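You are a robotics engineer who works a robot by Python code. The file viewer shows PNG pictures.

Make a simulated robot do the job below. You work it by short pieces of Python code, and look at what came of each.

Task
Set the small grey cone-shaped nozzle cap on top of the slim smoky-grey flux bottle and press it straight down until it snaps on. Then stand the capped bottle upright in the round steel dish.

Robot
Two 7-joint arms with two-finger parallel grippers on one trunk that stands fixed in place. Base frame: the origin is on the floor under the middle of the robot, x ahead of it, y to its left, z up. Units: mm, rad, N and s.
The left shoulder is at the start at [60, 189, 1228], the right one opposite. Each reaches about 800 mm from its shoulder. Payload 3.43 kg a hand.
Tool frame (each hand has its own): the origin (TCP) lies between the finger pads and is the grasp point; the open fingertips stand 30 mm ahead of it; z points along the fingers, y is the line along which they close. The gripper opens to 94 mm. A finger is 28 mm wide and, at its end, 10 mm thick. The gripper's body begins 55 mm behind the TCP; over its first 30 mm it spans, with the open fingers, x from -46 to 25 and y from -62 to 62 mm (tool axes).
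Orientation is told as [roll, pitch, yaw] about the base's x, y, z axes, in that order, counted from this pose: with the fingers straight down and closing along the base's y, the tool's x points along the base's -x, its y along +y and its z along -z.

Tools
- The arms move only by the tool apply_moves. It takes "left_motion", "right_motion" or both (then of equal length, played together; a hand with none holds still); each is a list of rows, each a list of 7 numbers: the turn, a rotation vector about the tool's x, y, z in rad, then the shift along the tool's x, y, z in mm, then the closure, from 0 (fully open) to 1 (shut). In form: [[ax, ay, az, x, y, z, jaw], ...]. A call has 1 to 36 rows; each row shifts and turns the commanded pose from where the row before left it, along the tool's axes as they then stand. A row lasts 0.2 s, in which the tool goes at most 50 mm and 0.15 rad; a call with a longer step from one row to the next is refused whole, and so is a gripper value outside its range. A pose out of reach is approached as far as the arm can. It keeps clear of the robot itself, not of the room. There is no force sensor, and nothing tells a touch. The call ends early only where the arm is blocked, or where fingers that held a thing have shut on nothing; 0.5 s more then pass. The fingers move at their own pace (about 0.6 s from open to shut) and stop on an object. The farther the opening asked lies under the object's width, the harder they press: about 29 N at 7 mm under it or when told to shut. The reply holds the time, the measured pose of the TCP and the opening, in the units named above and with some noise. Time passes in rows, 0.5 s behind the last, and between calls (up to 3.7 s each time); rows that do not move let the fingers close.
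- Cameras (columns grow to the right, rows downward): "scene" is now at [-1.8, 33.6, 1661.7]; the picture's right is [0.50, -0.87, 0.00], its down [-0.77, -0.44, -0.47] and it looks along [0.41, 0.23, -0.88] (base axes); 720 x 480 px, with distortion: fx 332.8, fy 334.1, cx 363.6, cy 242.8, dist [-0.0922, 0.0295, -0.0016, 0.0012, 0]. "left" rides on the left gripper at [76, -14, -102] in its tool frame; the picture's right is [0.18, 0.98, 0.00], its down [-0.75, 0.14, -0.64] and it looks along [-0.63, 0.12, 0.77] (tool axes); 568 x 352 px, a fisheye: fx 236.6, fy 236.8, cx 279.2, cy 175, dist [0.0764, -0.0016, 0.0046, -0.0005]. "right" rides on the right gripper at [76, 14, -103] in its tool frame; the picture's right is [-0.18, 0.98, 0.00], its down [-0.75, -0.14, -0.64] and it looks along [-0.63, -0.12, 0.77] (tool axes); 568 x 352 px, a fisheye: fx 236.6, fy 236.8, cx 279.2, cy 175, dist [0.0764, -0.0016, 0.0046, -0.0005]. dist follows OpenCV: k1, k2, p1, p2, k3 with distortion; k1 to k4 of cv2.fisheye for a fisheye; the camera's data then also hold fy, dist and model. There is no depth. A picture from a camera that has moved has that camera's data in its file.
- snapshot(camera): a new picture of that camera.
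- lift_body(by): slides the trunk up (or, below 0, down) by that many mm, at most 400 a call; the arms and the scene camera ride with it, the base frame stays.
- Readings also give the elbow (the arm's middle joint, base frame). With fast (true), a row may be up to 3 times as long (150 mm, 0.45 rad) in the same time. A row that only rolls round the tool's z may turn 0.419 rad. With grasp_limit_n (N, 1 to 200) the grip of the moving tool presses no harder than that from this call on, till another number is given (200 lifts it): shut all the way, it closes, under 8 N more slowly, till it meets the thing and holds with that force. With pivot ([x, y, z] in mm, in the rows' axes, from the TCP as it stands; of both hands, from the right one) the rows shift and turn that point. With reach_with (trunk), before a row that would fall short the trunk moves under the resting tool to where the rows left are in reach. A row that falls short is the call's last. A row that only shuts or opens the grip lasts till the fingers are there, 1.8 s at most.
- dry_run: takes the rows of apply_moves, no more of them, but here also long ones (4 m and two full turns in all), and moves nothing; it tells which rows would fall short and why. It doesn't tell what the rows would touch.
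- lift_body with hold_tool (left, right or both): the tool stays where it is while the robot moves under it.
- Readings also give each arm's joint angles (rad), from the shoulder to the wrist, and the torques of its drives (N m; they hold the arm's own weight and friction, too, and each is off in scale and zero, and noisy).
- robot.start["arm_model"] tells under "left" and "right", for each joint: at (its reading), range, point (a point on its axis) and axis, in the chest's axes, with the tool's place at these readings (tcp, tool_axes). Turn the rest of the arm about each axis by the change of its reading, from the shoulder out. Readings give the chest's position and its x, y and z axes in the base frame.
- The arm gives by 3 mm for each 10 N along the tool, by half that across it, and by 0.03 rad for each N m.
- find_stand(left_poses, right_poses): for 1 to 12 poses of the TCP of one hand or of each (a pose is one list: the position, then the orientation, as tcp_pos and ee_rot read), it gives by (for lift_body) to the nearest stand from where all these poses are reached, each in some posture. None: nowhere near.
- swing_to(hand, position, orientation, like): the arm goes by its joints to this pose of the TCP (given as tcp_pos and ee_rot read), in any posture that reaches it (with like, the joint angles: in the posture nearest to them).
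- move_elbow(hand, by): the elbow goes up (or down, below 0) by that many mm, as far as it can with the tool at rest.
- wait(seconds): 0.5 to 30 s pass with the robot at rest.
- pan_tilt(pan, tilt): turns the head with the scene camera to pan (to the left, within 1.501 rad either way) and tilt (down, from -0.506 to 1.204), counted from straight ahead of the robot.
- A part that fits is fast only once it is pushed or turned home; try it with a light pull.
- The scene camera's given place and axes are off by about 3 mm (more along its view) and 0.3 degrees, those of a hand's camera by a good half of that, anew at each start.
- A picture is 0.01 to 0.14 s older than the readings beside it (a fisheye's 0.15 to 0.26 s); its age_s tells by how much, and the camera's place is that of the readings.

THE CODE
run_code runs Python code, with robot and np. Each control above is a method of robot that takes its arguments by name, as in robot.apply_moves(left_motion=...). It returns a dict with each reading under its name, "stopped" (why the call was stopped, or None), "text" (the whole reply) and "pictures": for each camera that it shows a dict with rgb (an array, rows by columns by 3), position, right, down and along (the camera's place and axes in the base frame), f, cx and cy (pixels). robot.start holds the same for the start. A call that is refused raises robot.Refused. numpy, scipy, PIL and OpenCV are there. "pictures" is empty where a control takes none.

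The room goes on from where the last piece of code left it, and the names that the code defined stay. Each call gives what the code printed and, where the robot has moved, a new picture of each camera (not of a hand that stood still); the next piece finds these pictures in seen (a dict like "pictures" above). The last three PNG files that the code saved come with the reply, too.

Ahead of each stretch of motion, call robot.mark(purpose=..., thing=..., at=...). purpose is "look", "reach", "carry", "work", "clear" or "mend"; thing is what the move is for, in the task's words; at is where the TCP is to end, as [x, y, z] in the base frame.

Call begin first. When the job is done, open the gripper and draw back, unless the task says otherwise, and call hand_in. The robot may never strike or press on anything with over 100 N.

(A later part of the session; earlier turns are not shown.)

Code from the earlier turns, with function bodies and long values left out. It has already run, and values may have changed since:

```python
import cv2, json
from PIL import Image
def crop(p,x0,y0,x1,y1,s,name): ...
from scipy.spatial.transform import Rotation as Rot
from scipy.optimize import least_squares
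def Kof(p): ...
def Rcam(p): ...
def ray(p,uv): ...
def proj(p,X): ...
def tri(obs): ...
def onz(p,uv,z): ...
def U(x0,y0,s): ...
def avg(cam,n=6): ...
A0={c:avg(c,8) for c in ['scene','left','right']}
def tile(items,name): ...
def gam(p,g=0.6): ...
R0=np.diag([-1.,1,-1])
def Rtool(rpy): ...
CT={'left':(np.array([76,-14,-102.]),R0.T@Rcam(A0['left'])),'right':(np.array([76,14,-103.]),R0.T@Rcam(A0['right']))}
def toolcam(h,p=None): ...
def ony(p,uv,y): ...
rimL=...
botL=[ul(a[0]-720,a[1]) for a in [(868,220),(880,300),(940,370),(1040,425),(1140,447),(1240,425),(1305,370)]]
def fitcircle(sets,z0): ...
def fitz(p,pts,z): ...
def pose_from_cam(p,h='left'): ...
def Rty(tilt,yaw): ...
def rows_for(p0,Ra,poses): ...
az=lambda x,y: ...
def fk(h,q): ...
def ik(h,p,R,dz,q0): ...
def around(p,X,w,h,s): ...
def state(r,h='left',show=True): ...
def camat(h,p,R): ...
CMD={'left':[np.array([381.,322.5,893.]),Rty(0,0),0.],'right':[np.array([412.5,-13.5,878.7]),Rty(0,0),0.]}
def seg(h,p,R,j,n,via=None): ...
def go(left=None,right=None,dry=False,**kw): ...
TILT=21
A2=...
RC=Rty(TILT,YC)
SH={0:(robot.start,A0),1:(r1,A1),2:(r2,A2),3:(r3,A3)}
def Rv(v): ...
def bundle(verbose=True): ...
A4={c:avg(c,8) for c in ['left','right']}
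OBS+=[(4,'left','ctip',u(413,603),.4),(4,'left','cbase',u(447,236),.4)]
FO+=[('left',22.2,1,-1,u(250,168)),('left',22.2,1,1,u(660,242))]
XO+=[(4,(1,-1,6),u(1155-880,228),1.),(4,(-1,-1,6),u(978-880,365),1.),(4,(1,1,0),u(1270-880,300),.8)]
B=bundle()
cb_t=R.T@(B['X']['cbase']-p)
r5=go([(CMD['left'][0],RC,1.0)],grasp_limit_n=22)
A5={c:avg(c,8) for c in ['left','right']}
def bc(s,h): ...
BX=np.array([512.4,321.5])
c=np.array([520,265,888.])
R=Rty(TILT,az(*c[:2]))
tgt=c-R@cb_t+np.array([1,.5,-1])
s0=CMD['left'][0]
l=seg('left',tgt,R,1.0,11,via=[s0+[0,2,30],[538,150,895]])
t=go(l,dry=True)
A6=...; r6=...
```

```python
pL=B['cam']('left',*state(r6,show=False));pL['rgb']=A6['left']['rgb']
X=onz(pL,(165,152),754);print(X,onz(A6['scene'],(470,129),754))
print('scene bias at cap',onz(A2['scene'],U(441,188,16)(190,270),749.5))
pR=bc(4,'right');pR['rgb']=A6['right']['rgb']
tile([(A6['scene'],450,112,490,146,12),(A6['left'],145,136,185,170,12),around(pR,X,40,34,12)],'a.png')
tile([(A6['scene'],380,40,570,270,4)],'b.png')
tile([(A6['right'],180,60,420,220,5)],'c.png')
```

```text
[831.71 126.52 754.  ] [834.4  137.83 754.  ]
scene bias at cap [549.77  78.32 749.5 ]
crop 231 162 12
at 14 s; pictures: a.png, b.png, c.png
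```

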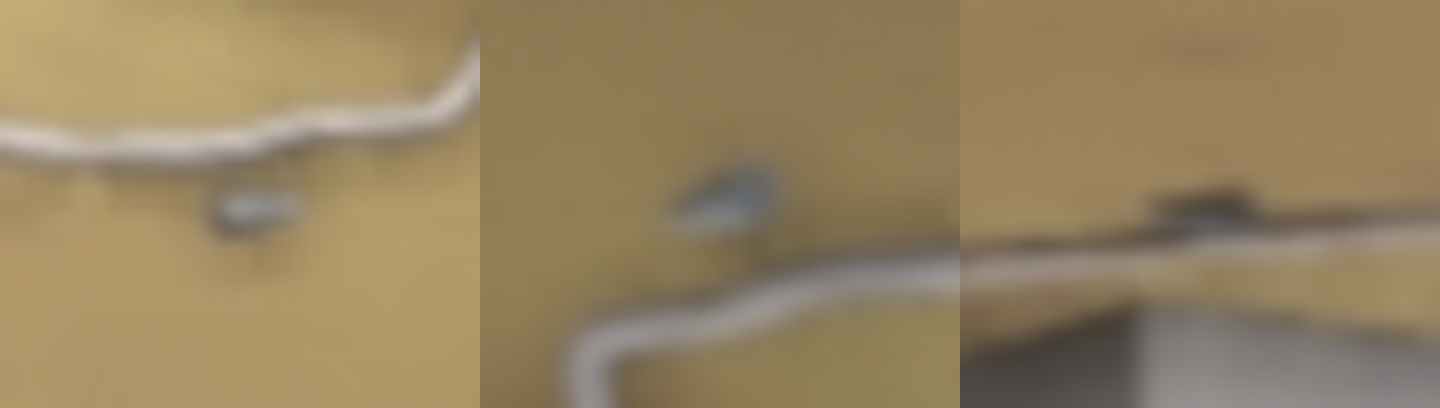

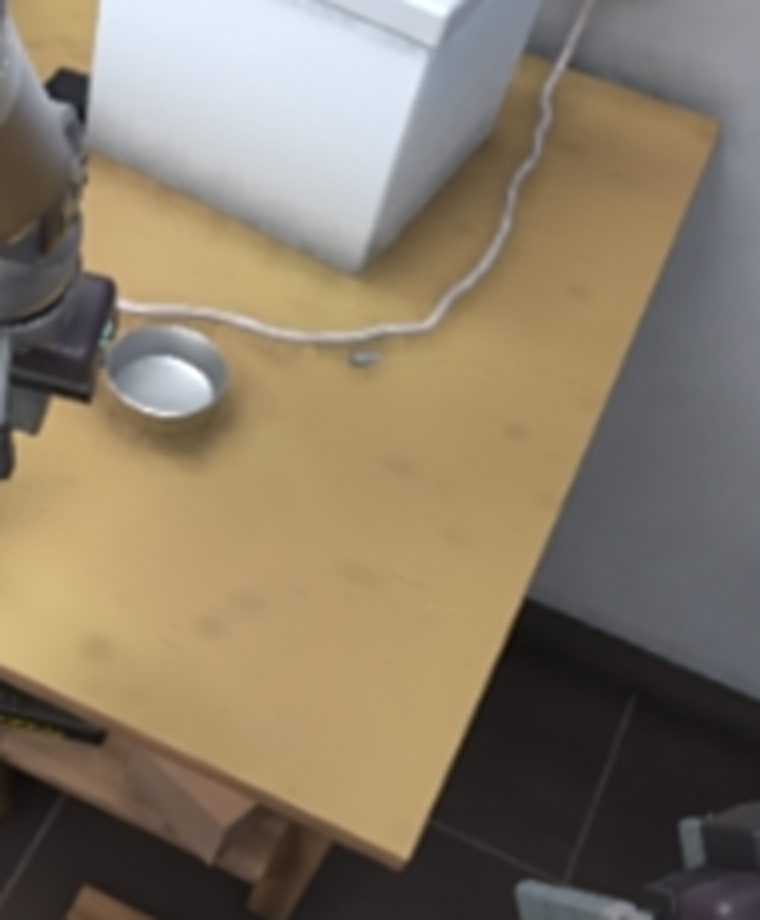

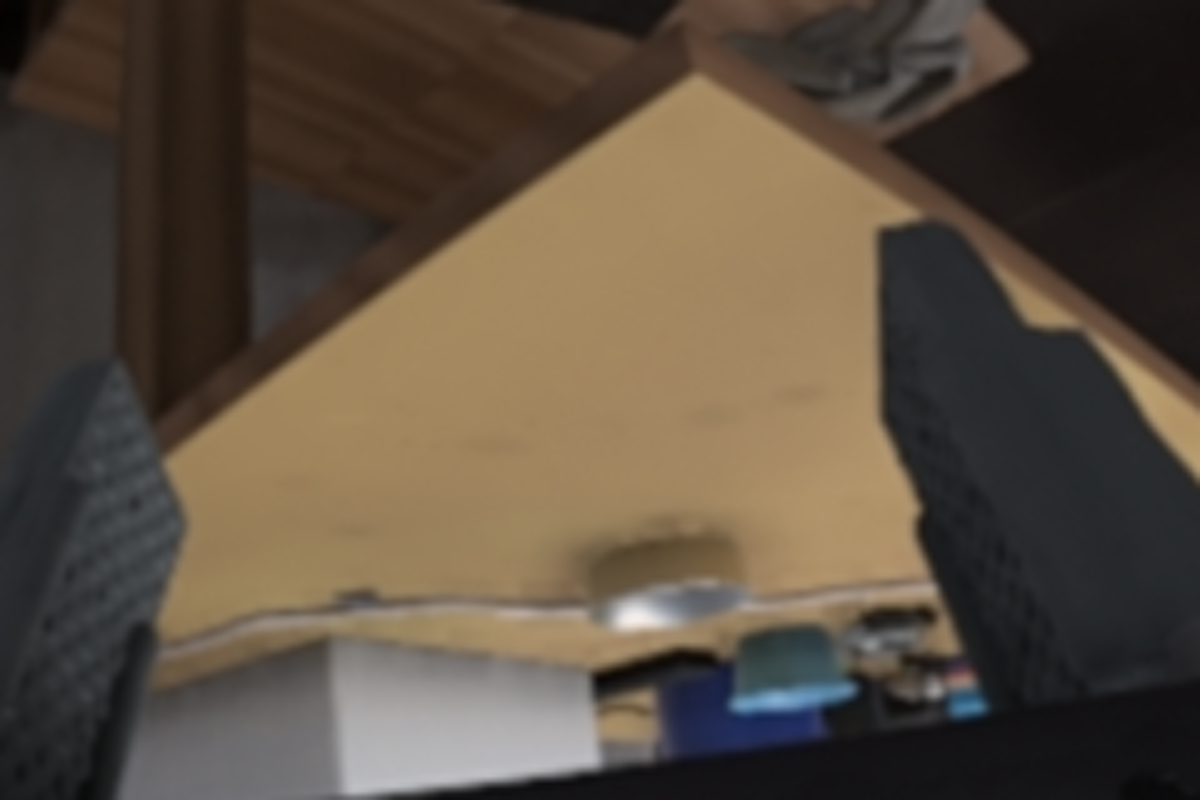

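```python
print(r6['text'])
A7={c:avg(c,12) for c in ['scene','left','right']}
pL['rgb']=A7['left']['rgb'];pR['rgb']=A7['right']['rgb']
tile([(A7['scene'],460,119,482,139,22),(A7['left'],155,142,177,162,22),(A7['right'],240,169,262,189,22)],'a.png')
print(r6['pictures'].keys())
if 'scene' in r6['pictures']: tile([(r6['pictures']['scene'],450,112,490,146,12),(r6['pictures']['left'],145,136,185,170,12)],'b.png')
tile([(gam(A2['right']),455,195,525,320,6),(gam(A2['scene']),350,130,425,230,7),(gam(A6['scene']),500,230,620,335,5)],'c.png')
```

```text
clock: 13.5
left_tcp_pos: [516.7, 264.3, 921.8]
left_ee_rot: [-0.004, -0.366, 0.169]
left_grip_width: 0.1
left_joint angles: [0.168, 0.34, 0.361, 1.712, 0.014, 0.36, -0.01]
left_joint torques: [-0.89, -10.92, -9.27, -5.27, 0.0, -0.45, 0.08]
left_elbow: [240.5, 216.1, 1295.5]
right_tcp_pos: [420.3, -150.8, 878.0]
right_ee_rot: [-0.001, -0.614, 0.871]
right_grip_width: 93.9
right_joint angles: [0.182, -0.265, 1.276, 1.553, 1.18, 0.571, -2.079]
right_joint torques: [-0.57, -6.43, -9.02, -4.58, 0.21, 0.39, -0.01]
right_elbow: [168.6, -211.2, 1253.6]
left joints allow a turn about the tool's z of: [2.967, -2.967]
trunk travel left (down, up): [-620.0, 370.0]
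chest position: [1.3, -0.1, 1044.3]
chest axes: [[1.0, 0.0, -0.0013], [0.0, 1.0, 0.0], [0.0013, 0.0, 1.0]]
head pan, tilt: [0.522, 1.082]
dict_keys([])
at 14 s; pictures: a.png, c.png
```

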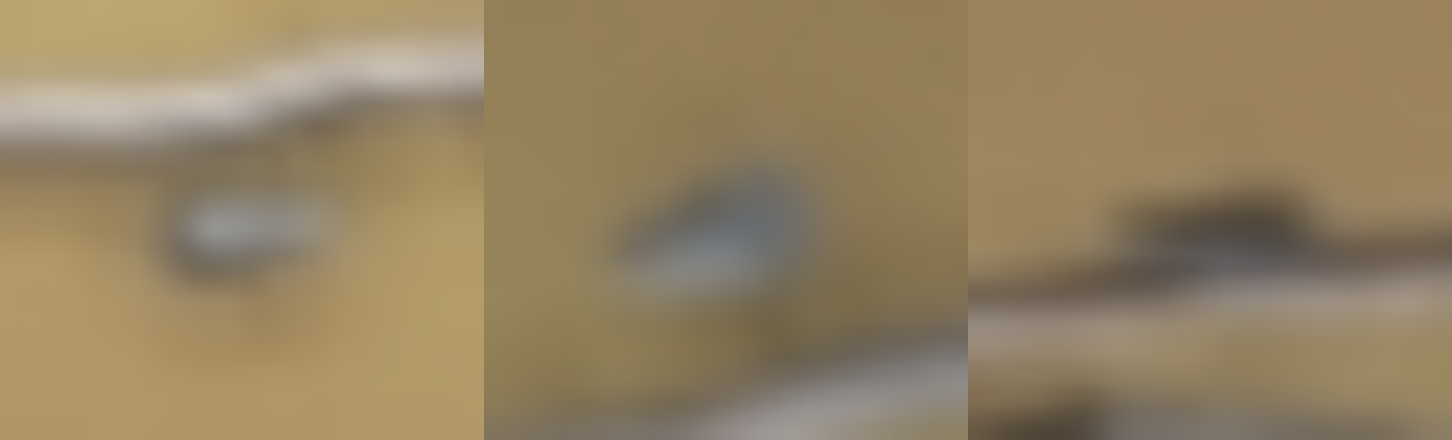

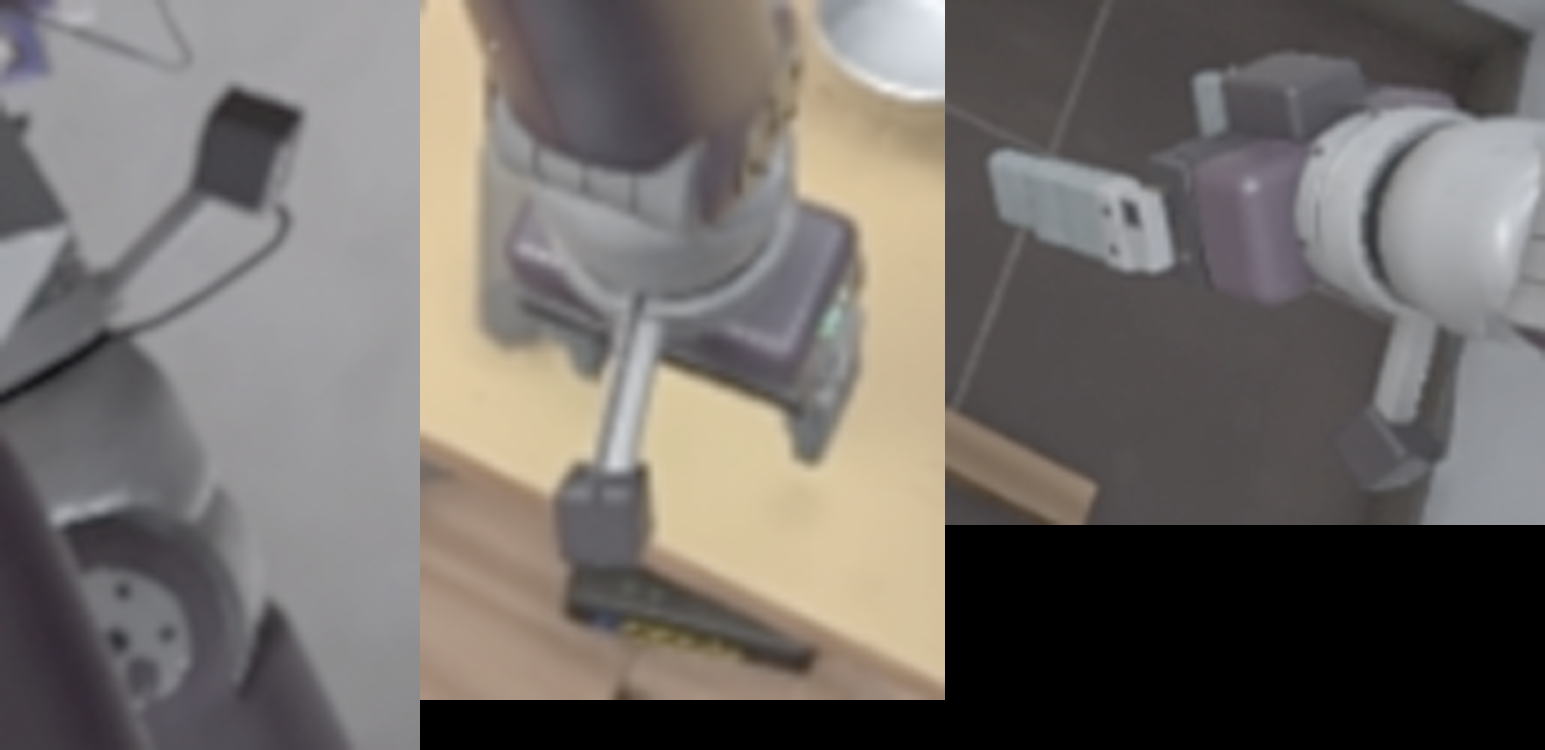

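```python
uS=U(460,119,22);uL=U(155,142,22);uR=U(240,169,22)
ZT=749.5
print('tip',tri([(pL,uL(622-484,268)),(pR,uR(1118-968,225))]),onz(pL,uL(622-484,268),ZT+2),onz(A7['scene'],uS(335,225),ZT+2))
print('base',tri([(pL,uL(790-484,218)),(pR,uR(1285-968,235))]),onz(pL,uL(790-484,218),ZT+5),onz(A7['scene'],uS(178,240),ZT+5))
print('cable',[onz(pL,U(145,136,12)(x-480,y),ZT+3) for x,y in [(590,345),(700,325),(820,275),(950,265)]])
print('dish',fitz(bc(0,'left'),rimL,ZT+30),fitz(bc(0,'left'),botL,ZT+3))
# camera housing
p,R=B['T'][(2,'left')];q=bc(2,'right');c=B['cam']('left',p,R)
u=U(455,195,6)
for xy in [(232,88),(303,108),(275,200),(192,185),(205,125),(255,212)]:
    o,d=ray(q,u(*xy));t=(c['position']-o)@d;X=o+t*d;print(xy,'tool',R.T@(X-p),'cam',Rcam(c).T@(X-c['position']))
```

```text
tip (array([841.16, 117.18, 753.63]), [1.0, 1.0]) [847.   115.49 751.5 ] [846.07 125.8  751.5 ]
base (array([827.66, 133.57, 754.67]), [1.3, 1.3]) [825.49 134.23 754.5 ] [828.2  143.47 754.5 ]
cable [array([900.14,  94.02, 752.5 ]), array([881.81, 117.31, 752.5 ]), array([853.02, 141.48, 752.5 ]), array([839.1, 164.9, 752.5])]
dish (array([717.45, 244.61,  44.36]), np.float64(0.7878023220493595)) (array([724.26, 242.56,  36.78]), np.float64(0.5423919166548953))
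(232, 88) tool [ 89.24 -10.9  -95.  ] cam [  3.43 -14.94  -2.96]
(303, 108) tool [ 101.63  -10.98 -108.93] cam [  5.65 -15.37 -21.47]
(275, 200) tool [  83.87  -12.57 -124.37] cam [  0.81   7.7  -22.33]
(192, 185) tool [  67.84  -12.97 -110.19] cam [-2.54 10.65 -1.39]
(205, 125) tool [ 78.47 -11.51 -99.1 ] cam [ 0.85 -4.27  0.6 ]
(255, 212) tool [  78.08  -13.   -124.29] cam [ -0.67  11.96 -18.66]
at 14 s; pictures: none, as the robot has not moved
```

```python
RZ=Rv([0,0,np.pi])
def Rup(t,y): return Rty(t,y)@RZ
APX=np.array([-14,0,30.])
q6=np.array(r6['left_joint angles'])
for t,y in [(62,-20),(63,-24),(64,-26),(64,-30)]:
  for dz in [-280,-300,-320]:
    R=Rup(t,y);p=np.array([829,133,ZT+1])-R@APX
    for q0 in [np.array([0,1.3,0,.6,1.1,.45,1.9]),np.array([0,1.3,0,.6,-1.1,.45,-1.9])]:
        q,e=ik('left',p,R,dz,q0);w=fk('left',q)[2]
        if e<8: print(t,y,dz,q,round(e,1),round(np.linalg.norm(w[5]-w[1])),w[5]+[2,0,1228+dz])
  print(robot.find_stand(left_poses=[[*p.tolist(),*Rot.from_matrix(R@R0.T).as_euler('xyz').tolist()]])['text'])
```

```text
62 -20 -280 [0.02 1.42 0.1  0.44 1.22 0.35 1.76] 0.0 585 [640.37 201.35 873.21]
62 -20 -280 [ 0.02  1.5  -0.13  0.64 -1.79 -0.34 -1.52] 0.2 585 [640.1  201.15 873.14]
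62 -20 -300 [0.02 1.36 0.1  0.49 1.21 0.35 1.78] 0.0 583 [640.37 201.35 873.21]
62 -20 -300 [ 0.02  1.44 -0.12  0.68 -1.82 -0.34 -1.49] 0.2 583 [640.12 201.16 873.12]
62 -20 -320 [0.02 1.32 0.08 0.55 1.18 0.36 1.8 ] 0.0 581 [640.37 201.35 873.2 ]
62 -20 -320 [ 0.02  1.4  -0.13  0.71 -1.87 -0.34 -1.43] 0.2 581 [640.11 201.17 873.1 ]
by: None
63 -24 -280 [0.05 1.51 0.02 0.4  1.22 0.44 1.74] 0.0 589 [643.69 215.2  869.68]
63 -24 -280 [ 0.05  1.56 -0.14  0.56 -1.84 -0.43 -1.5 ] 0.2 589 [643.38 214.98 869.63]
63 -24 -300 [0.05 1.43 0.05 0.44 1.21 0.44 1.74] 0.0 587 [643.7  215.2  869.68]
63 -24 -300 [ 0.05  1.49 -0.13  0.61 -1.85 -0.43 -1.49] 0.2 587 [643.43 215.   869.62]
63 -24 -320 [0.05 1.38 0.05 0.49 1.19 0.45 1.76] 0.0 585 [643.7  215.2  869.68]
63 -24 -320 [ 0.05  1.44 -0.13  0.64 -1.88 -0.43 -1.46] 0.2 585 [643.44 215.01 869.61]
by: None
64 -26 -280 [ 0.06  1.56 -0.02  0.37  1.22  0.49  1.72] 0.0 591 [644.82 222.51 866.11]
64 -26 -280 [ 0.06  1.59 -0.16  0.51 -1.84 -0.48 -1.51] 0.3 591 [644.48 222.27 866.07]
64 -26 -300 [0.06 1.47 0.03 0.41 1.23 0.49 1.71] 0.0 589 [644.85 222.52 866.11]
64 -26 -300 [ 0.06  1.52 -0.14  0.57 -1.84 -0.47 -1.52] 0.2 589 [644.57 222.3  866.07]
64 -26 -320 [0.06 1.41 0.04 0.45 1.22 0.49 1.73] 0.0 587 [644.85 222.52 866.11]
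64 -26 -320 [ 0.06  1.46 -0.13  0.6  -1.86 -0.48 -1.49] 0.2 587 [644.59 222.32 866.06]
by: None
64 -30 -280 [ 0.08  1.71 -0.21  0.34  1.16  0.58  1.77] 4.3 594 [646.6  233.23 865.82]
64 -30 -280 [ 0.08  1.7  -0.21  0.35 -1.98 -0.58 -1.39] 4.2 594 [646.59 233.13 865.81]
64 -30 -300 [ 0.08  1.67 -0.21  0.34  1.11  0.6   1.82] 2.2 594 [649.   234.18 865.84]
64 -30 -300 [ 0.08  1.66 -0.21  0.37 -2.01 -0.59 -1.34] 2.2 594 [648.96 234.06 865.82]
64 -30 -320 [ 0.08  1.63 -0.2   0.35  1.08  0.62  1.86] 0.7 594 [650.72 234.84 865.98]
64 -30 -320 [ 0.08  1.61 -0.2   0.4  -2.03 -0.6  -1.32] 0.9 594 [650.45 234.64 865.93]
by: None
at 14 s; pictures: scene
```

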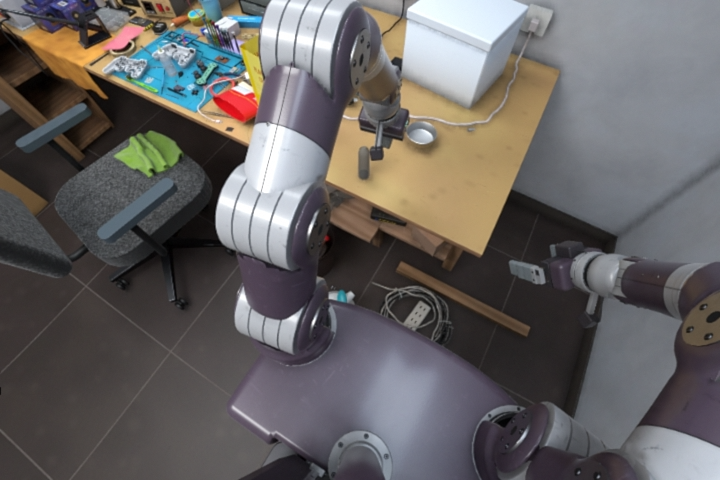

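```python
def ee(R): return Rot.from_matrix(R@R0.T).as_euler('xyz').tolist()
def jpath(qa,qb,n,chest,j0,j1,pa=None,Ra=None,pb=None,Rb=None):
    out=[]
    f0=fk('left',qa);f1=fk('left',qb)
    for i in range(1,n+1):
        t=i/n;s=0.6*t+0.4*(3*t*t-2*t**3)
        a,b,_=fk('left',qa+(qb-qa)*s);a=a+chest
        if pa is not None:
            a=a+(1-s)*(pa-f0[0]-chest)+s*(pb-f1[0]-chest)
            b=b@Rv((1-s)*Rot.from_matrix(f0[1].T@Ra).as_rotvec()+s*Rot.from_matrix(f1[1].T@Rb).as_rotvec())
        out.append((a,Rot.from_matrix(b).as_matrix(),j0+(j1-j0)*t))
    return out
ch=np.array([1.9,.5,1044.3])
for t,y in [(62,-20),(63,-24),(64,-26),(63,-10)]:
  for x in [829,820,810,790]:
    R=Rup(t,y);p=np.array([x,133,ZT+1+116])-R@APX
    q,e=ik('left',p,R,-183.7,np.array([0,1.3,0,.6,1.1,.45,1.9]))
    l=jpath(q6,q,30,ch,1,.7,CMD['left'][0],CMD['left'][1],p,R)
    print(t,y,x,round(np.linalg.norm(np.diff(fk('left',q)[2][[1,5]],axis=0))),go(l,dry=True)[:230],'|',robot.find_stand(left_poses=[[*p.tolist(),*ee(R)]])['text'],robot.find_stand(left_poses=[[*(p-[0,0,116]).tolist(),*ee(R)]])['text'])
```

```text
62 -20 829 583 every row is in reach | by: None by: None
62 -20 820 574 every row is in reach | by: None by: None
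62 -20 810 564 every row is in reach | by: 0.0 by: -200.0
62 -20 790 544 every row is in reach | by: 0.0 by: -100.0
63 -24 829 587 every row is in reach | by: None by: None
63 -24 820 578 every row is in reach | by: None by: None
63 -24 810 568 every row is in reach | by: None by: None
63 -24 790 548 every row is in reach | by: 0.0 by: -200.0
64 -26 829 589 every row is in reach | by: None by: None
64 -26 820 580 every row is in reach | by: None by: None
64 -26 810 570 every row is in reach | by: None by: None
64 -26 790 550 every row is in reach | by: 0.0 by: -200.0
63 -10 829 572 every row is in reach | by: None by: None
63 -10 820 564 every row is in reach | by: 0.0 by: -200.0
63 -10 810 554 every row is in reach | by: 0.0 by: -200.0
63 -10 790 534 every row is in reach | by: 0.0 by: -200.0
at 14 s; pictures: scene
```

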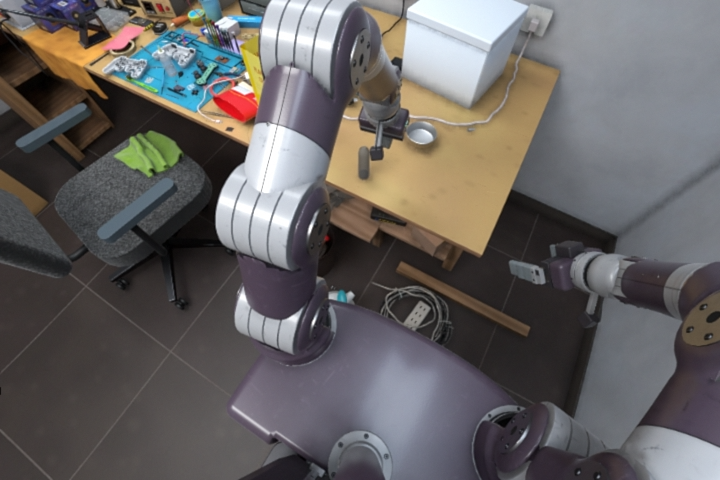

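```python
RF=Rup(63,-24);pf=np.array([815,138,ZT+35+116])-RF@APX
qf,e=ik('left',pf,RF,-183.7,np.array([0,1.3,0.2,.6,1.1,.45,1.9]));print(qf,e)
l=jpath(q6,qf,27,ch,1,.72,CMD['left'][0],CMD['left'][1],pf,RF)
HAND=np.array([[x,y,z] for x in (-46,25) for y in (-62,0,62) for z in (-55,-100)]+[[x,y,30] for x in (-14,14) for y in (-25,25)]+[[102,-14,-109],[76,-14,-102],[85,-14,-125]],float)
def clear_of(l,c=(512.4,321.5),top=858):
    m=[]
    for p,R,j in l:
        W=p+HAND@R.T;m.append(np.min(np.hypot(np.maximum(0,np.hypot(*(W[:,:2]-c).T)-14),np.maximum(0,W[:,2]-top))))
    return np.round(m)
def maxrow(l,h='left'):
    a=np.array(rows_for(CMD[h][0],CMD[h][1],l));return np.linalg.norm(a[:,:3],axis=1).max(),np.linalg.norm(a[:,3:6],axis=1).max()
print(clear_of(l),maxrow(l));print(np.array([a[0] for a in l])[::3])
t=go(l,dry=True);print(t)
if 'every row' in t and clear_of(l).min()>30 and maxrow(l)[0]<.15:
    robot.mark(purpose="mend",thing="nozzle cap",at=(pf-[0,0,116]).tolist())
    r8=go(l)
    A8={c:avg(c,8) for c in ['scene','left','right']};SH[8]=(r8,A8)
    tile([around(A8['left'],[835,126,755],70,70,12)],'a.png')
```

```text
[0.06 1.16 0.34 0.45 1.26 0.44 1.68] 0.041391738120659466
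[ 38.  41.  46.  54.  65.  77.  88.  90.  95. 102. 102. 105. 110. 118.
 123. 130. 139. 149. 161. 173. 185. 196. 205. 210. 215. 219. 220.] (np.float64(0.12327957725339962), np.float64(14.870601783230427))
[[525.43 262.79 922.6 ]
 [558.09 254.91 920.82]
 [597.05 243.88 918.71]
 [638.81 229.98 916.78]
 [679.9  213.9  915.64]
 [717.22 196.79 915.85]
 [748.47 180.01 917.59]
 [772.42 164.9  920.62]
 [789.01 152.57 924.27]]
every row is in reach
cmd [796.39 146.29 926.59]
left fk [795.35 145.8  928.65] [ -0.58  63.02 155.56] read [796.8, 147.3, 926.8] [ -0.34  62.85 155.62] w 26.8 
  q [0.056, 1.215, 0.077, 0.737, 1.436, 0.421, 1.487] tq [-0.58, -18.1, -11.4, -6.6, 0.55, -0.02, 0.02] chest [2.0, -0.1, 1044.3]
stopped: None clock 19.5
crop 228 156 12
at 20 s; pictures: scene, left, a.png
```

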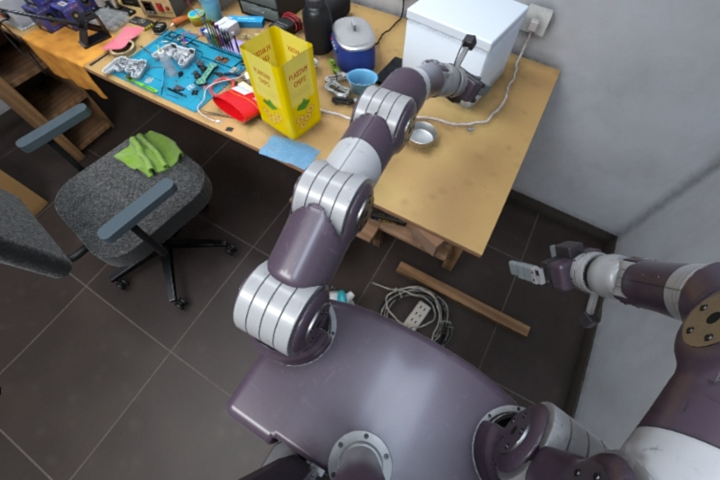

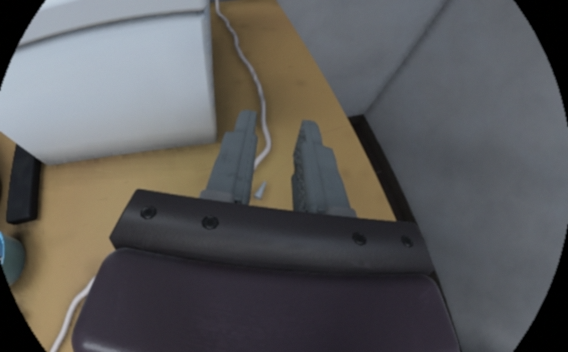

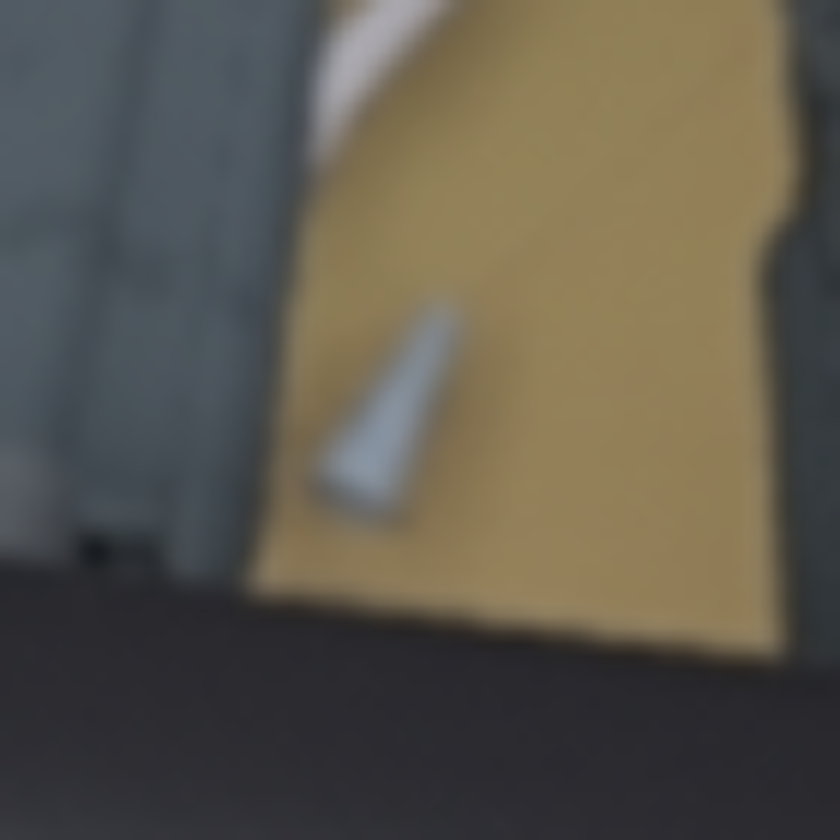

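```python
robot.mark(purpose="mend",thing="nozzle cap",at=(pf-[0,0,116]).tolist())
r9=robot.lift_body(by=-116,hold_tool='right');print(r9['stopped'],r9['clock']);state(r9);state(r9,'right')
CMD['left'][0]=CMD['left'][0]+[0,0,r9['chest position'][2]-r8['chest position'][2]];print(CMD['left'][0])
A9={c:avg(c,8) for c in ['scene','left','right']};SH[9]=(r9,A9);RMOVE=9
tile([around(A9['left'],[835,126,755],80,80,10),around(A9['right'],[820,130,775],60,60,12)],'a.png')
```

```text
None 23.1
left fk [794.57 145.45 811.19] [ -0.55  62.92 155.57] read [795.8, 147.0, 810.6] [ -0.46  62.85 155.62] w 26.8 
  q [0.056, 1.208, 0.122, 0.702, 1.438, 0.421, 1.484] tq [-0.49, -18.0, -11.59, -6.85, 0.51, 0.05, 0.02] chest [1.8, -0.4, 933.0]
right fk [ 419.5  -150.96  878.62] [ -0.14 -35.24  50.02] read [422.4, -149.4, 877.8] [ -0.17 -35.07  49.96] w 93.9 
  q [0.178, -0.335, 0.897, 1.731, 0.869, 0.712, -1.689] tq [-0.27, -4.77, -8.24, -6.09, 0.39, 0.09, -0.09] chest [1.8, -0.4, 933.0]
[796.39 146.29 815.29]
crop 237 106 10
crop 226 155 12
at 23 s; pictures: scene, left, a.png
```

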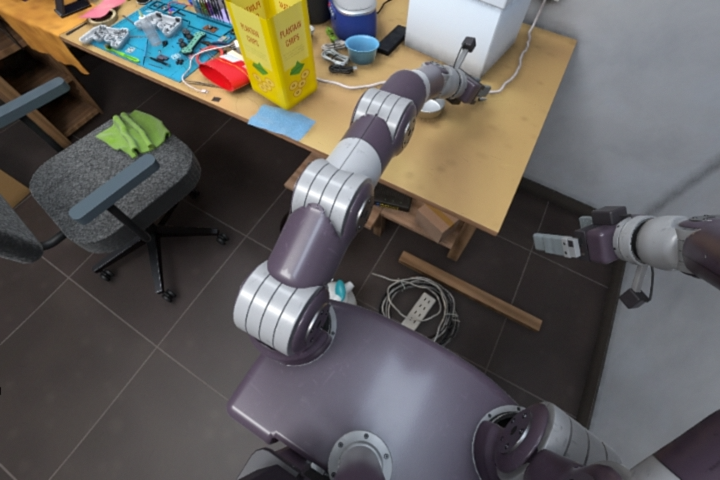

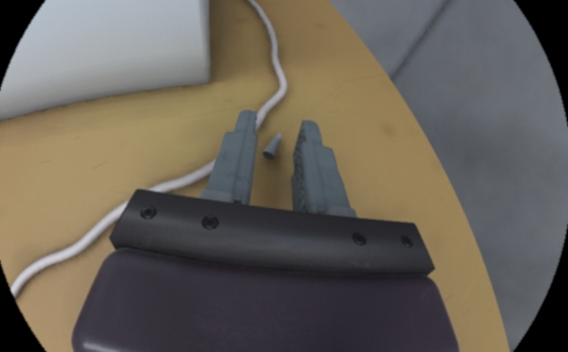

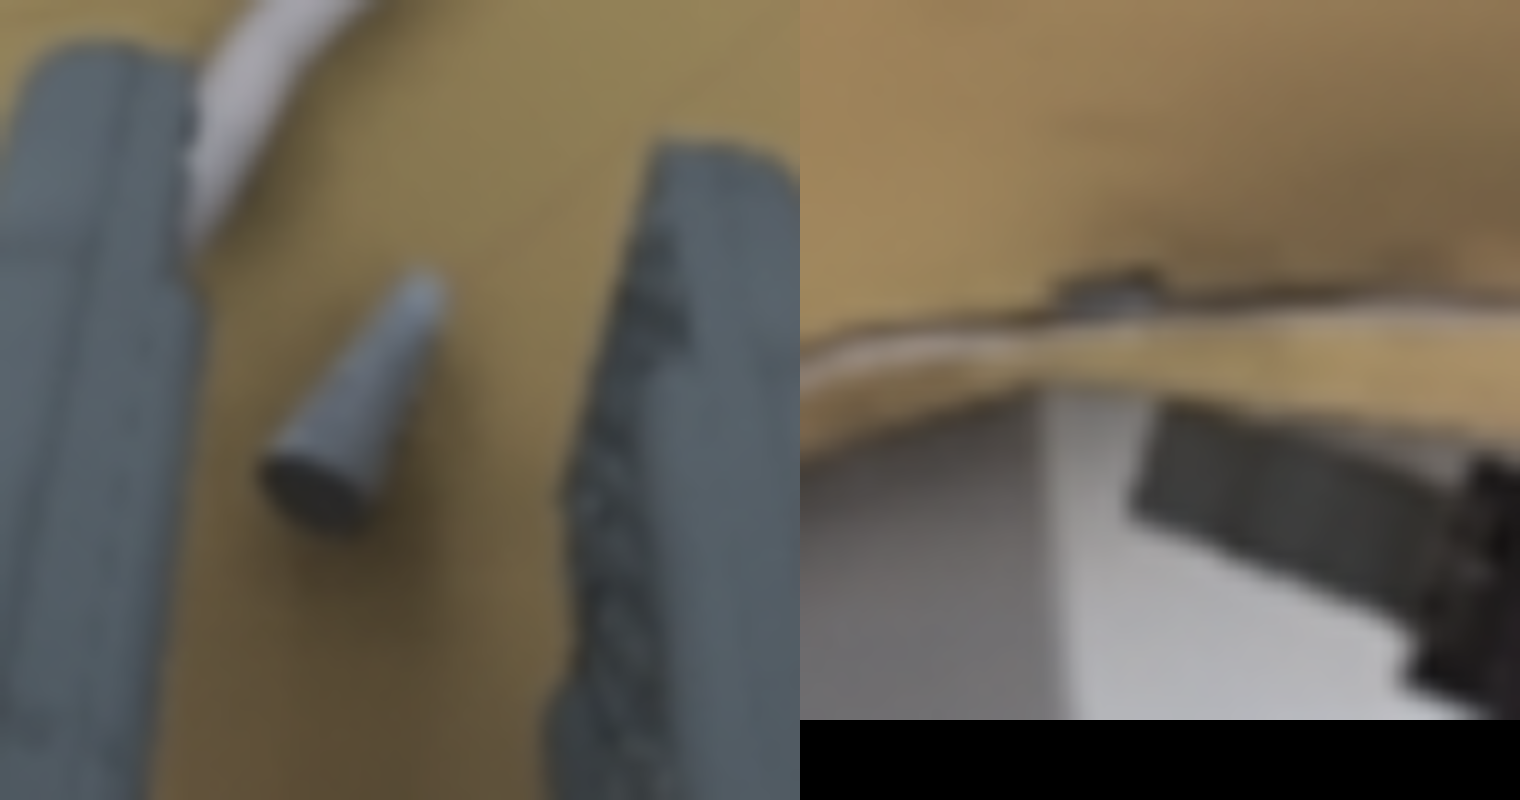

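```python
CMD['left'][0][2]=926.59-116
RK=[0,1,2,9]
def key(s,h): return (max(k for k in RK if k<=s) if h=='right' else s,h)
EXTRA=[]
def bundle(verbose=True):
    names=sorted({o[2] for o in OBS})
    keys=sorted({key(o[0],o[1]) for o in OBS}|{key(x[0],h) for x in XO for h in ['left','right']}|{(max(SH),'left')})
    base={k:state(SH[k[0]][0],k[1],False) for k in keys}
    X0=[INIT[n] if n in INIT else tri([(SH[o[0]][1][o[1]],o[3]) for o in OBS if o[2]==n])[0] for n in names]
    def unpack(v):
        m={'left':v[0:6],'right':v[6:12]};off=v[12:18];fg=v[18:20];i=20
        d={k:v[i+6*j:i+6*j+6] for j,k in enumerate(keys)};i+=6*len(keys)
        X={n:v[i+3*j:i+3*j+3] for j,n in enumerate(names)}
        ct={h:(CT[h][0]+m[h][:3],CT[h][1]@Rv(m[h][3:]/1000)) for h in m}
        T={}
        for k in keys:
            e=d[k]+(off if k[1]=='right' else 0)
            T[k]=(base[k][0]+e[:3],Rv(e[3:]/1000)@base[k][1])
        return m,off,fg,d,X,ct,T
    def cam(ct,h,p,R):
        q={a:A0[h][a] for a in ['f','fy','cx','cy','dist','model']};q['position']=p+R@ct[h][0];q['right'],q['down'],q['along']=(R@ct[h][1]).T;return q
    def f(v):
        m,off,fg,d,X,ct,T=unpack(v);res=[]
        for s,h,n,uv,sg in OBS: res+=list((proj(cam(ct,h,*T[key(s,h)]),X[n])[0]-uv)/sg)
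        for h,w,sx,sy,uv in FO: res+=list((proj(cam(ct,h,np.zeros(3),np.eye(3)),[sx*(14+fg[0]),sy*(w/2+fg[1]),30])[0]-uv)/.4)
        for s,(sx,sy,e),uv,sg in XO:
            p,R=T[(s,'left')];w=SH[s][0]['left_grip_width']
            res+=list((proj(cam(ct,'right',*T[key(s,'right')]),p+R@np.array([sx*(14+fg[0]),sy*(w/2+fg[1]+e),30]))[0]-uv)/sg)
        for h in m: res+=list(m[h]/np.array([2,2,2,4,4,4]))
        res+=list(off/np.array([1.5,1.5,1.5,2,2,2]));res+=list(fg/1.)
        for k in keys: res+=list(d[k]/np.array([.6,.6,.6,1.8,1.8,1.8]))
        for e in EXTRA: res+=list(e(X))
        return np.array(res)
    s=least_squares(f,np.r_[np.zeros(20+6*len(keys)),np.concatenate(X0)],ftol=1e-4)
    m,off,fg,d,X,ct,T=unpack(s.x);INIT.update(X)
    if verbose: print('cost',s.cost,len(s.fun)-len(s.x),'mount',m,'off',off,'fg',fg);print(X);print('max res',np.abs(s.fun).max(),np.abs(s.fun).argmax())
    return dict(X=X,ct=ct,T=T,cam=lambda h,p,R:cam(ct,h,p,R),key=key,d=d)
INIT={}
OBS+=[(6,'left','ltip',uL(622-484,268),.7),(6,'right','ltip',uR(1118-968,225),.7),(6,'left','lbase',uL(790-484,218),.7),(6,'right','lbase',uR(1285-968,235),.7)]
u=U(228,156,12);OBS+=[(8,'left','ltip',u(447,308),.5),(8,'left','lbase',u(356,497),.5)]
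u=U(237,106,10);OBS+=[(9,'left','ltip',u(425,283),.6),(9,'left','lbase',u(315,490),.4)]
FO+=[('left',26.8,1,-1,u(199,62)),('left',26.8,1,1,u(653,138)),('left',26.8,-1,1,u(558,492))]
u=U(226,155,12);OBS+=[(9,'right','ltip',u(1058-800,293),.8),(9,'right','lbase',u(1148-800,297),.8)]
XO+=[(9,(-1,1,4),u(1158-800,400),1.),(9,(1,1,4),u(1125-800,517),1.)]
B=bundle()
p,R=B['T'][(9,'left')];print(p,'apex',p+R@APX)
d=B['X']['ltip']-B['X']['lbase'];print(np.degrees(np.arctan2(d[1],d[0])),np.linalg.norm(d))
c=bc(9,'left');print('cable',[onz(c,uv,ZT+3) for uv in [(283,88),(270,103),(259,119),(213,166),(185,181),(150,190)]])
```

```text
cost 24.036605957204724 99 mount {'left': array([-0.17,  2.16, -0.37, -1.19,  0.78, -0.65]), 'right': array([-0.87, -0.86,  3.19, -0.44, -0.86, -2.59])} off [ 1.21  1.05  0.81 -0.18 -0.69 -0.06] fg [-0.35  0.69]
{'bbase': array([512.59, 321.59, 756.19]), 'cbase': array([549.05,  68.68, 749.54]), 'ctip': array([549.27,  68.77, 774.93]), 'lbase': array([825.85, 132.64, 755.78]), 'ltip': array([843.73, 116.6 , 753.73])}
max res 1.593380269548081 122
[795.   145.62 811.24] apex [813.64 137.48 785.12]
-41.89094878442576 24.113392417208736
cable [array([894.69,  94.47, 752.5 ]), array([878.82, 113.23, 752.5 ]), array([863.37, 128.63, 752.5 ]), array([828.85, 177.47, 752.5 ]), array([822.25, 201.47, 752.5 ]), array([822.31, 229.94, 752.5 ])]
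at 23 s; pictures: none, as the robot has not moved
```

```python
RF2=Rup(63.5,-26);dirF=np.array([np.cos(np.radians(-26.4)),np.sin(np.radians(-26.4)),0])
want=B['X']['lbase']+2.5*dirF;want[2]=752.7
err=(p+R@APX)-(CMD['left'][0]+CMD['left'][1]@APX);print(err)
tgt=want-err-RF2@APX
l=seg('left',tgt,RF2,0.77,5,via=[tgt+[-2,1,14]])
t=go(l,dry=True);print(t)
if 'every row' in t:
    robot.mark(purpose="mend",thing="nozzle cap",at=tgt.tolist())
    r10=go(l)
    A10={c:avg(c,8) for c in ['left','right']};SH[10]=(r10,A10)
    tile([around(A10['left'],[830,130,755],80,80,10),around(A10['right'],[820,130,765],60,60,12)],'a.png')
    p,R=state(r10,show=False);print('apex',p+R@APX,'want',want)
```

```text
[-1.36 -0.52  0.63]
every row is in reach
cmd [810.93 141.08 777.99]
left fk [809.69 140.3  780.68] [ -0.09  63.34 154.06] read [812.1, 140.9, 779.5] [  0.06  63.25 154.18] w 21.2 
  q [0.056, 1.494, -0.079, 0.517, 1.253, 0.475, 1.681] tq [-0.57, -18.91, -11.75, -6.49, 0.59, -0.22, -0.02] chest [1.8, -0.4, 933.0]
stopped: None clock 24.5
crop 240 111 10
crop 225 152 12
apex [828.17 131.36 754.7 ] want [828.09 131.53 752.7 ]
at 25 s; pictures: scene, left, a.png
```

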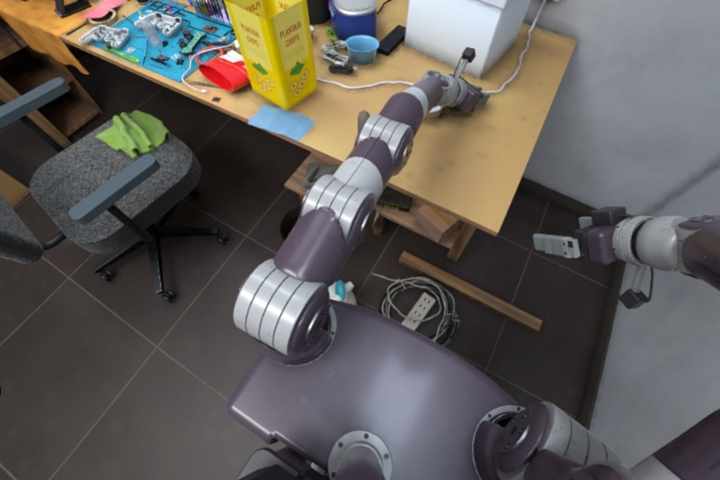

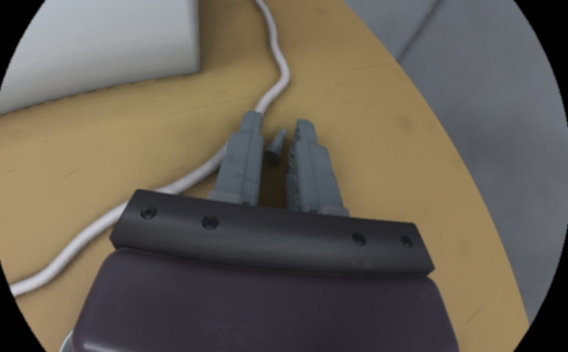

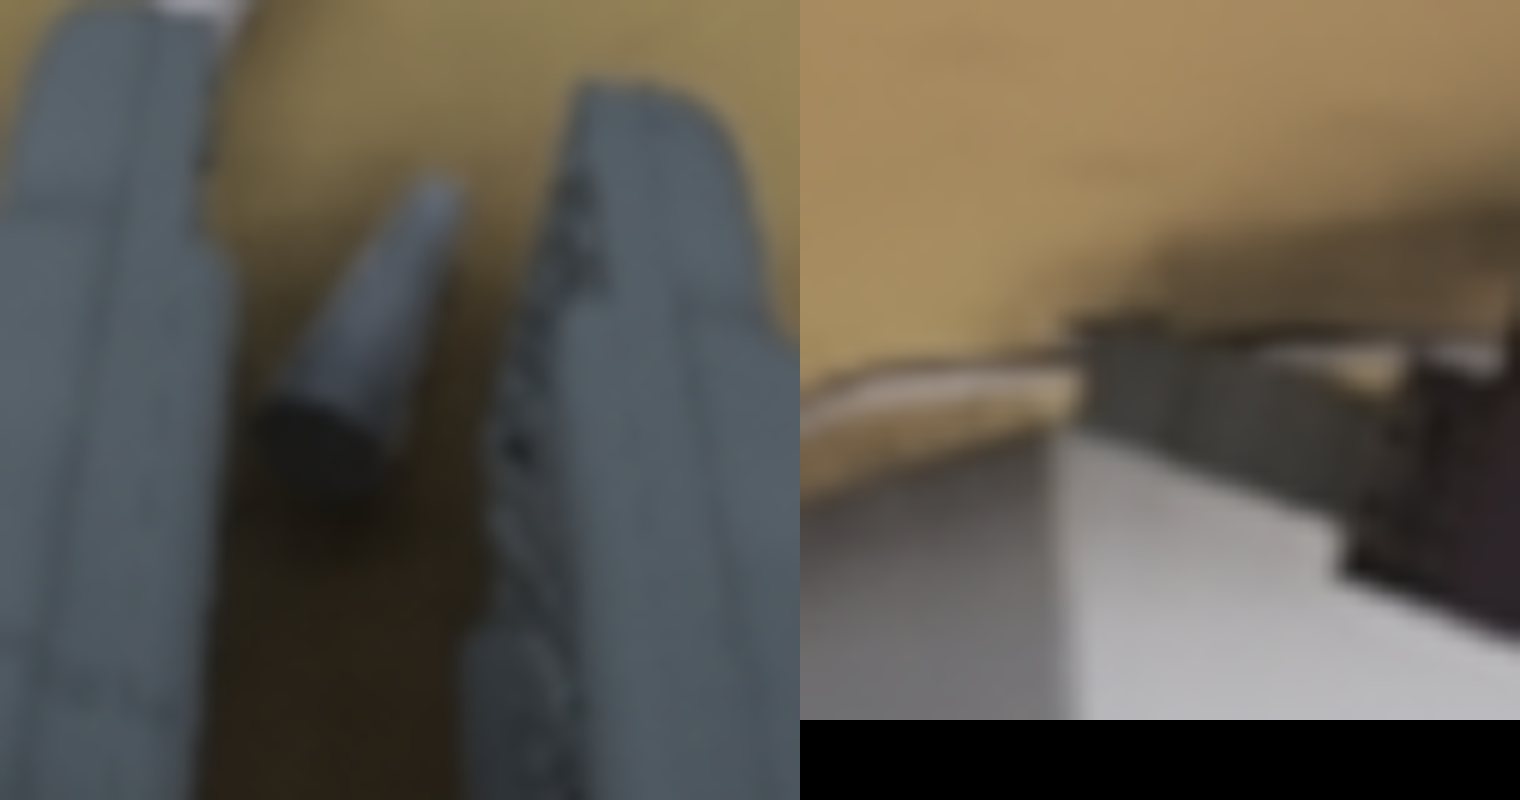

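```python
u=U(240,111,10);OBS+=[(10,'left','ltip',u(444,183),.6),(10,'left','lbase',u(323,450),.4)]
u=U(225,152,12);XO+=[(10,(1,1,4),u(1070-800,432),1.)]
B=bundle()
p,R=B['T'][(10,'left')];print(p,'apex',p+R@APX,'base in tool',R.T@(B['X']['lbase']-p),R.T@(B['X']['ltip']-p))
# track the finger's top edge in the resting right camera between the last two stops
def edge_y(im,x,y0,y1):
    g=im[y0:y1,x].mean(1);d=np.diff(g);i=np.argmax(d);w=np.clip(d[max(0,i-2):i+3],0,None);return y0+.5+np.sum(w*np.arange(max(0,i-2),max(0,i-2)+len(w)))/w.sum()
for s,y0,y1,xs in [(9,195,208,range(257,268,3)),(10,184,198,range(251,262,3))]:
    c=bc(s,'right');pp,RR=B['T'][(s,'left')];w=SH[s][0]['left_grip_width'];out=[]
    for x in xs:
        o,d=ray(c,(x,edge_y(c['f32'],x,y0,y1)));o=RR.T@(o-pp);d=RR.T@d
        out.append(o+d*((-w/2-8)-o[1])/d[1])
    print(s,np.array(out))
tile([(gam(A10['left'],.5),250,120,305,175,16),(gam(A10['right'],.6),235,168,280,200,14)],'a.png')
```

```text
cost 25.455614723207724 105 mount {'left': array([-0.13,  2.16, -0.34, -1.5 ,  0.79, -0.64]), 'right': array([-0.85, -0.89,  3.21, -0.59, -0.65, -2.63])} off [ 1.21  1.04  0.8  -0.18 -0.75  0.03] fg [-0.35  0.69]
{'bbase': array([512.59, 321.59, 756.24]), 'cbase': array([549.05,  68.71, 749.57]), 'ctip': array([549.26,  68.79, 774.96]), 'lbase': array([825.45, 132.69, 755.81]), 'ltip': array([843.57, 116.53, 754.24])}
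max res 1.602552050863988 128
[809.98 140.37 780.65] apex [828.46 131.44 754.68] base in tool [-14.45   0.18  26.59] [-5.37  6.83 48.16]
9 [[ 16.02 -21.4   40.13]
 [ 16.01 -21.4   30.09]
 [ 16.44 -21.4   20.03]
 [ 16.27 -21.4   10.35]]
10 [[ 14.   -18.6   38.95]
 [ 13.95 -18.6   28.8 ]
 [ 14.42 -18.6   18.6 ]
 [ 14.57 -18.6    8.68]]
at 25 s; pictures: a.png
```

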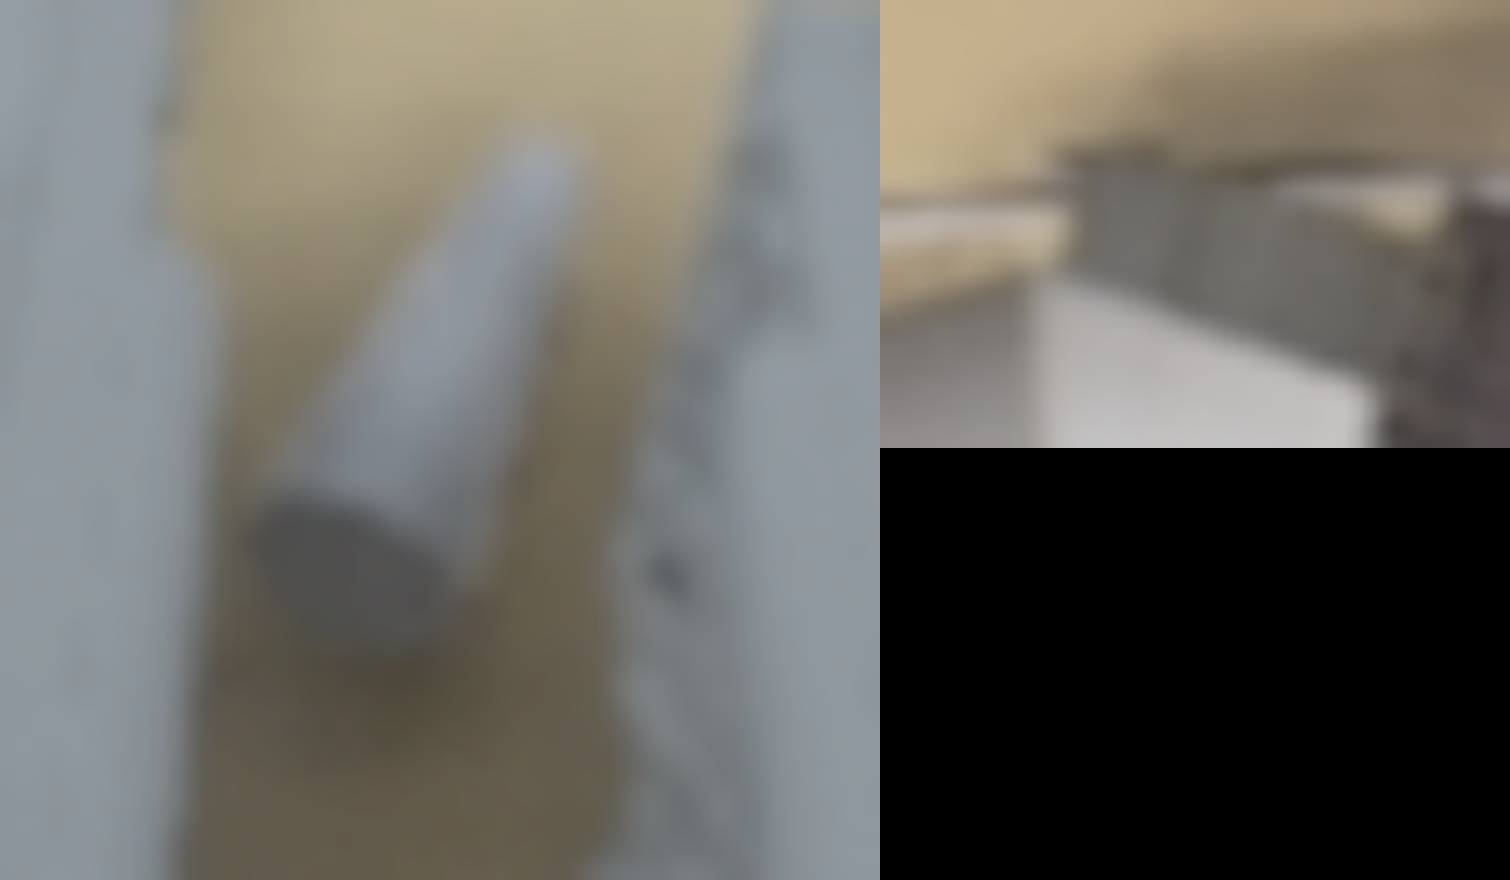

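```python
def shift(a,b,x0,y0,x1,y1):
    ga=a['f32'].mean(2).astype(np.float32);gb=b['f32'].mean(2).astype(np.float32)
    W=np.array([[1,0,x0],[0,1,y0]],np.float32)
    cc,W=cv2.findTransformECC(ga[y0:y1,x0:x1],gb,W,cv2.MOTION_TRANSLATION,(3,200,1e-7),None,1)
    return W[:,2]-[x0,y0],round(cc,3)
print(shift(A9['right'],A10['right'],222,178,245,200),shift(A7['right'],A9['right'],222,178,245,200))
def cone_pts(b,t,rb=5,rt=1.95):
    a=(t-b)/np.linalg.norm(t-b);e=np.cross(a,[.3,.1,1.]);e/=np.linalg.norm(e);f=np.cross(a,e);an=np.linspace(0,2*np.pi,24,endpoint=False)
    c=np.outer(np.cos(an),e)+np.outer(np.sin(an),f);return np.vstack([b+rb*c,t+rt*c])
def overlay(c,x0,y0,x1,y1,s,hulls=(),lines=(),g=.6):
    im=cv2.resize(gam(c,g)['rgb'][y0:y1,x0:x1],None,fx=s,fy=s,interpolation=cv2.INTER_CUBIC).copy()
    tf=lambda X:(((proj(c,X)-[x0,y0])+.5)*s-.5).astype(np.float32)
    for X in hulls: cv2.polylines(im,[np.int32(np.round(cv2.convexHull(tf(X))))],True,(255,0,0),1)
    for i,X in enumerate(lines): cv2.polylines(im,[np.int32(np.round(tf(X)))],False,[(0,255,0),(0,200,255)][i%2],1)
    return im
def pads(s,e=0.6):
    p,R=B['T'][(s,'left')];w=SH[s][0]['left_grip_width']
    return [p+np.array([[14,y,-30],[14,y,30],[-14,y,30],[-14,y,-30]])@R.T for y in (w/2+e,-w/2-e)]
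K=cone_pts(B['X']['lbase'],B['X']['ltip'])
Image.fromarray(np.hstack([overlay(bc(s,'right'),240,168,282,208,17,[K],pads(s,4)) for s in (9,10)])).save('a.png')
Image.fromarray(np.hstack([overlay(bc(s,'left'),250,108,310,170,12,[K],pads(s)) for s in (9,10)])).save('b.png')
```

```text
(array([0.43, 0.12]), 0.989) (array([-0.38, -0.31]), 0.985)
at 25 s; pictures: a.png, b.png
```

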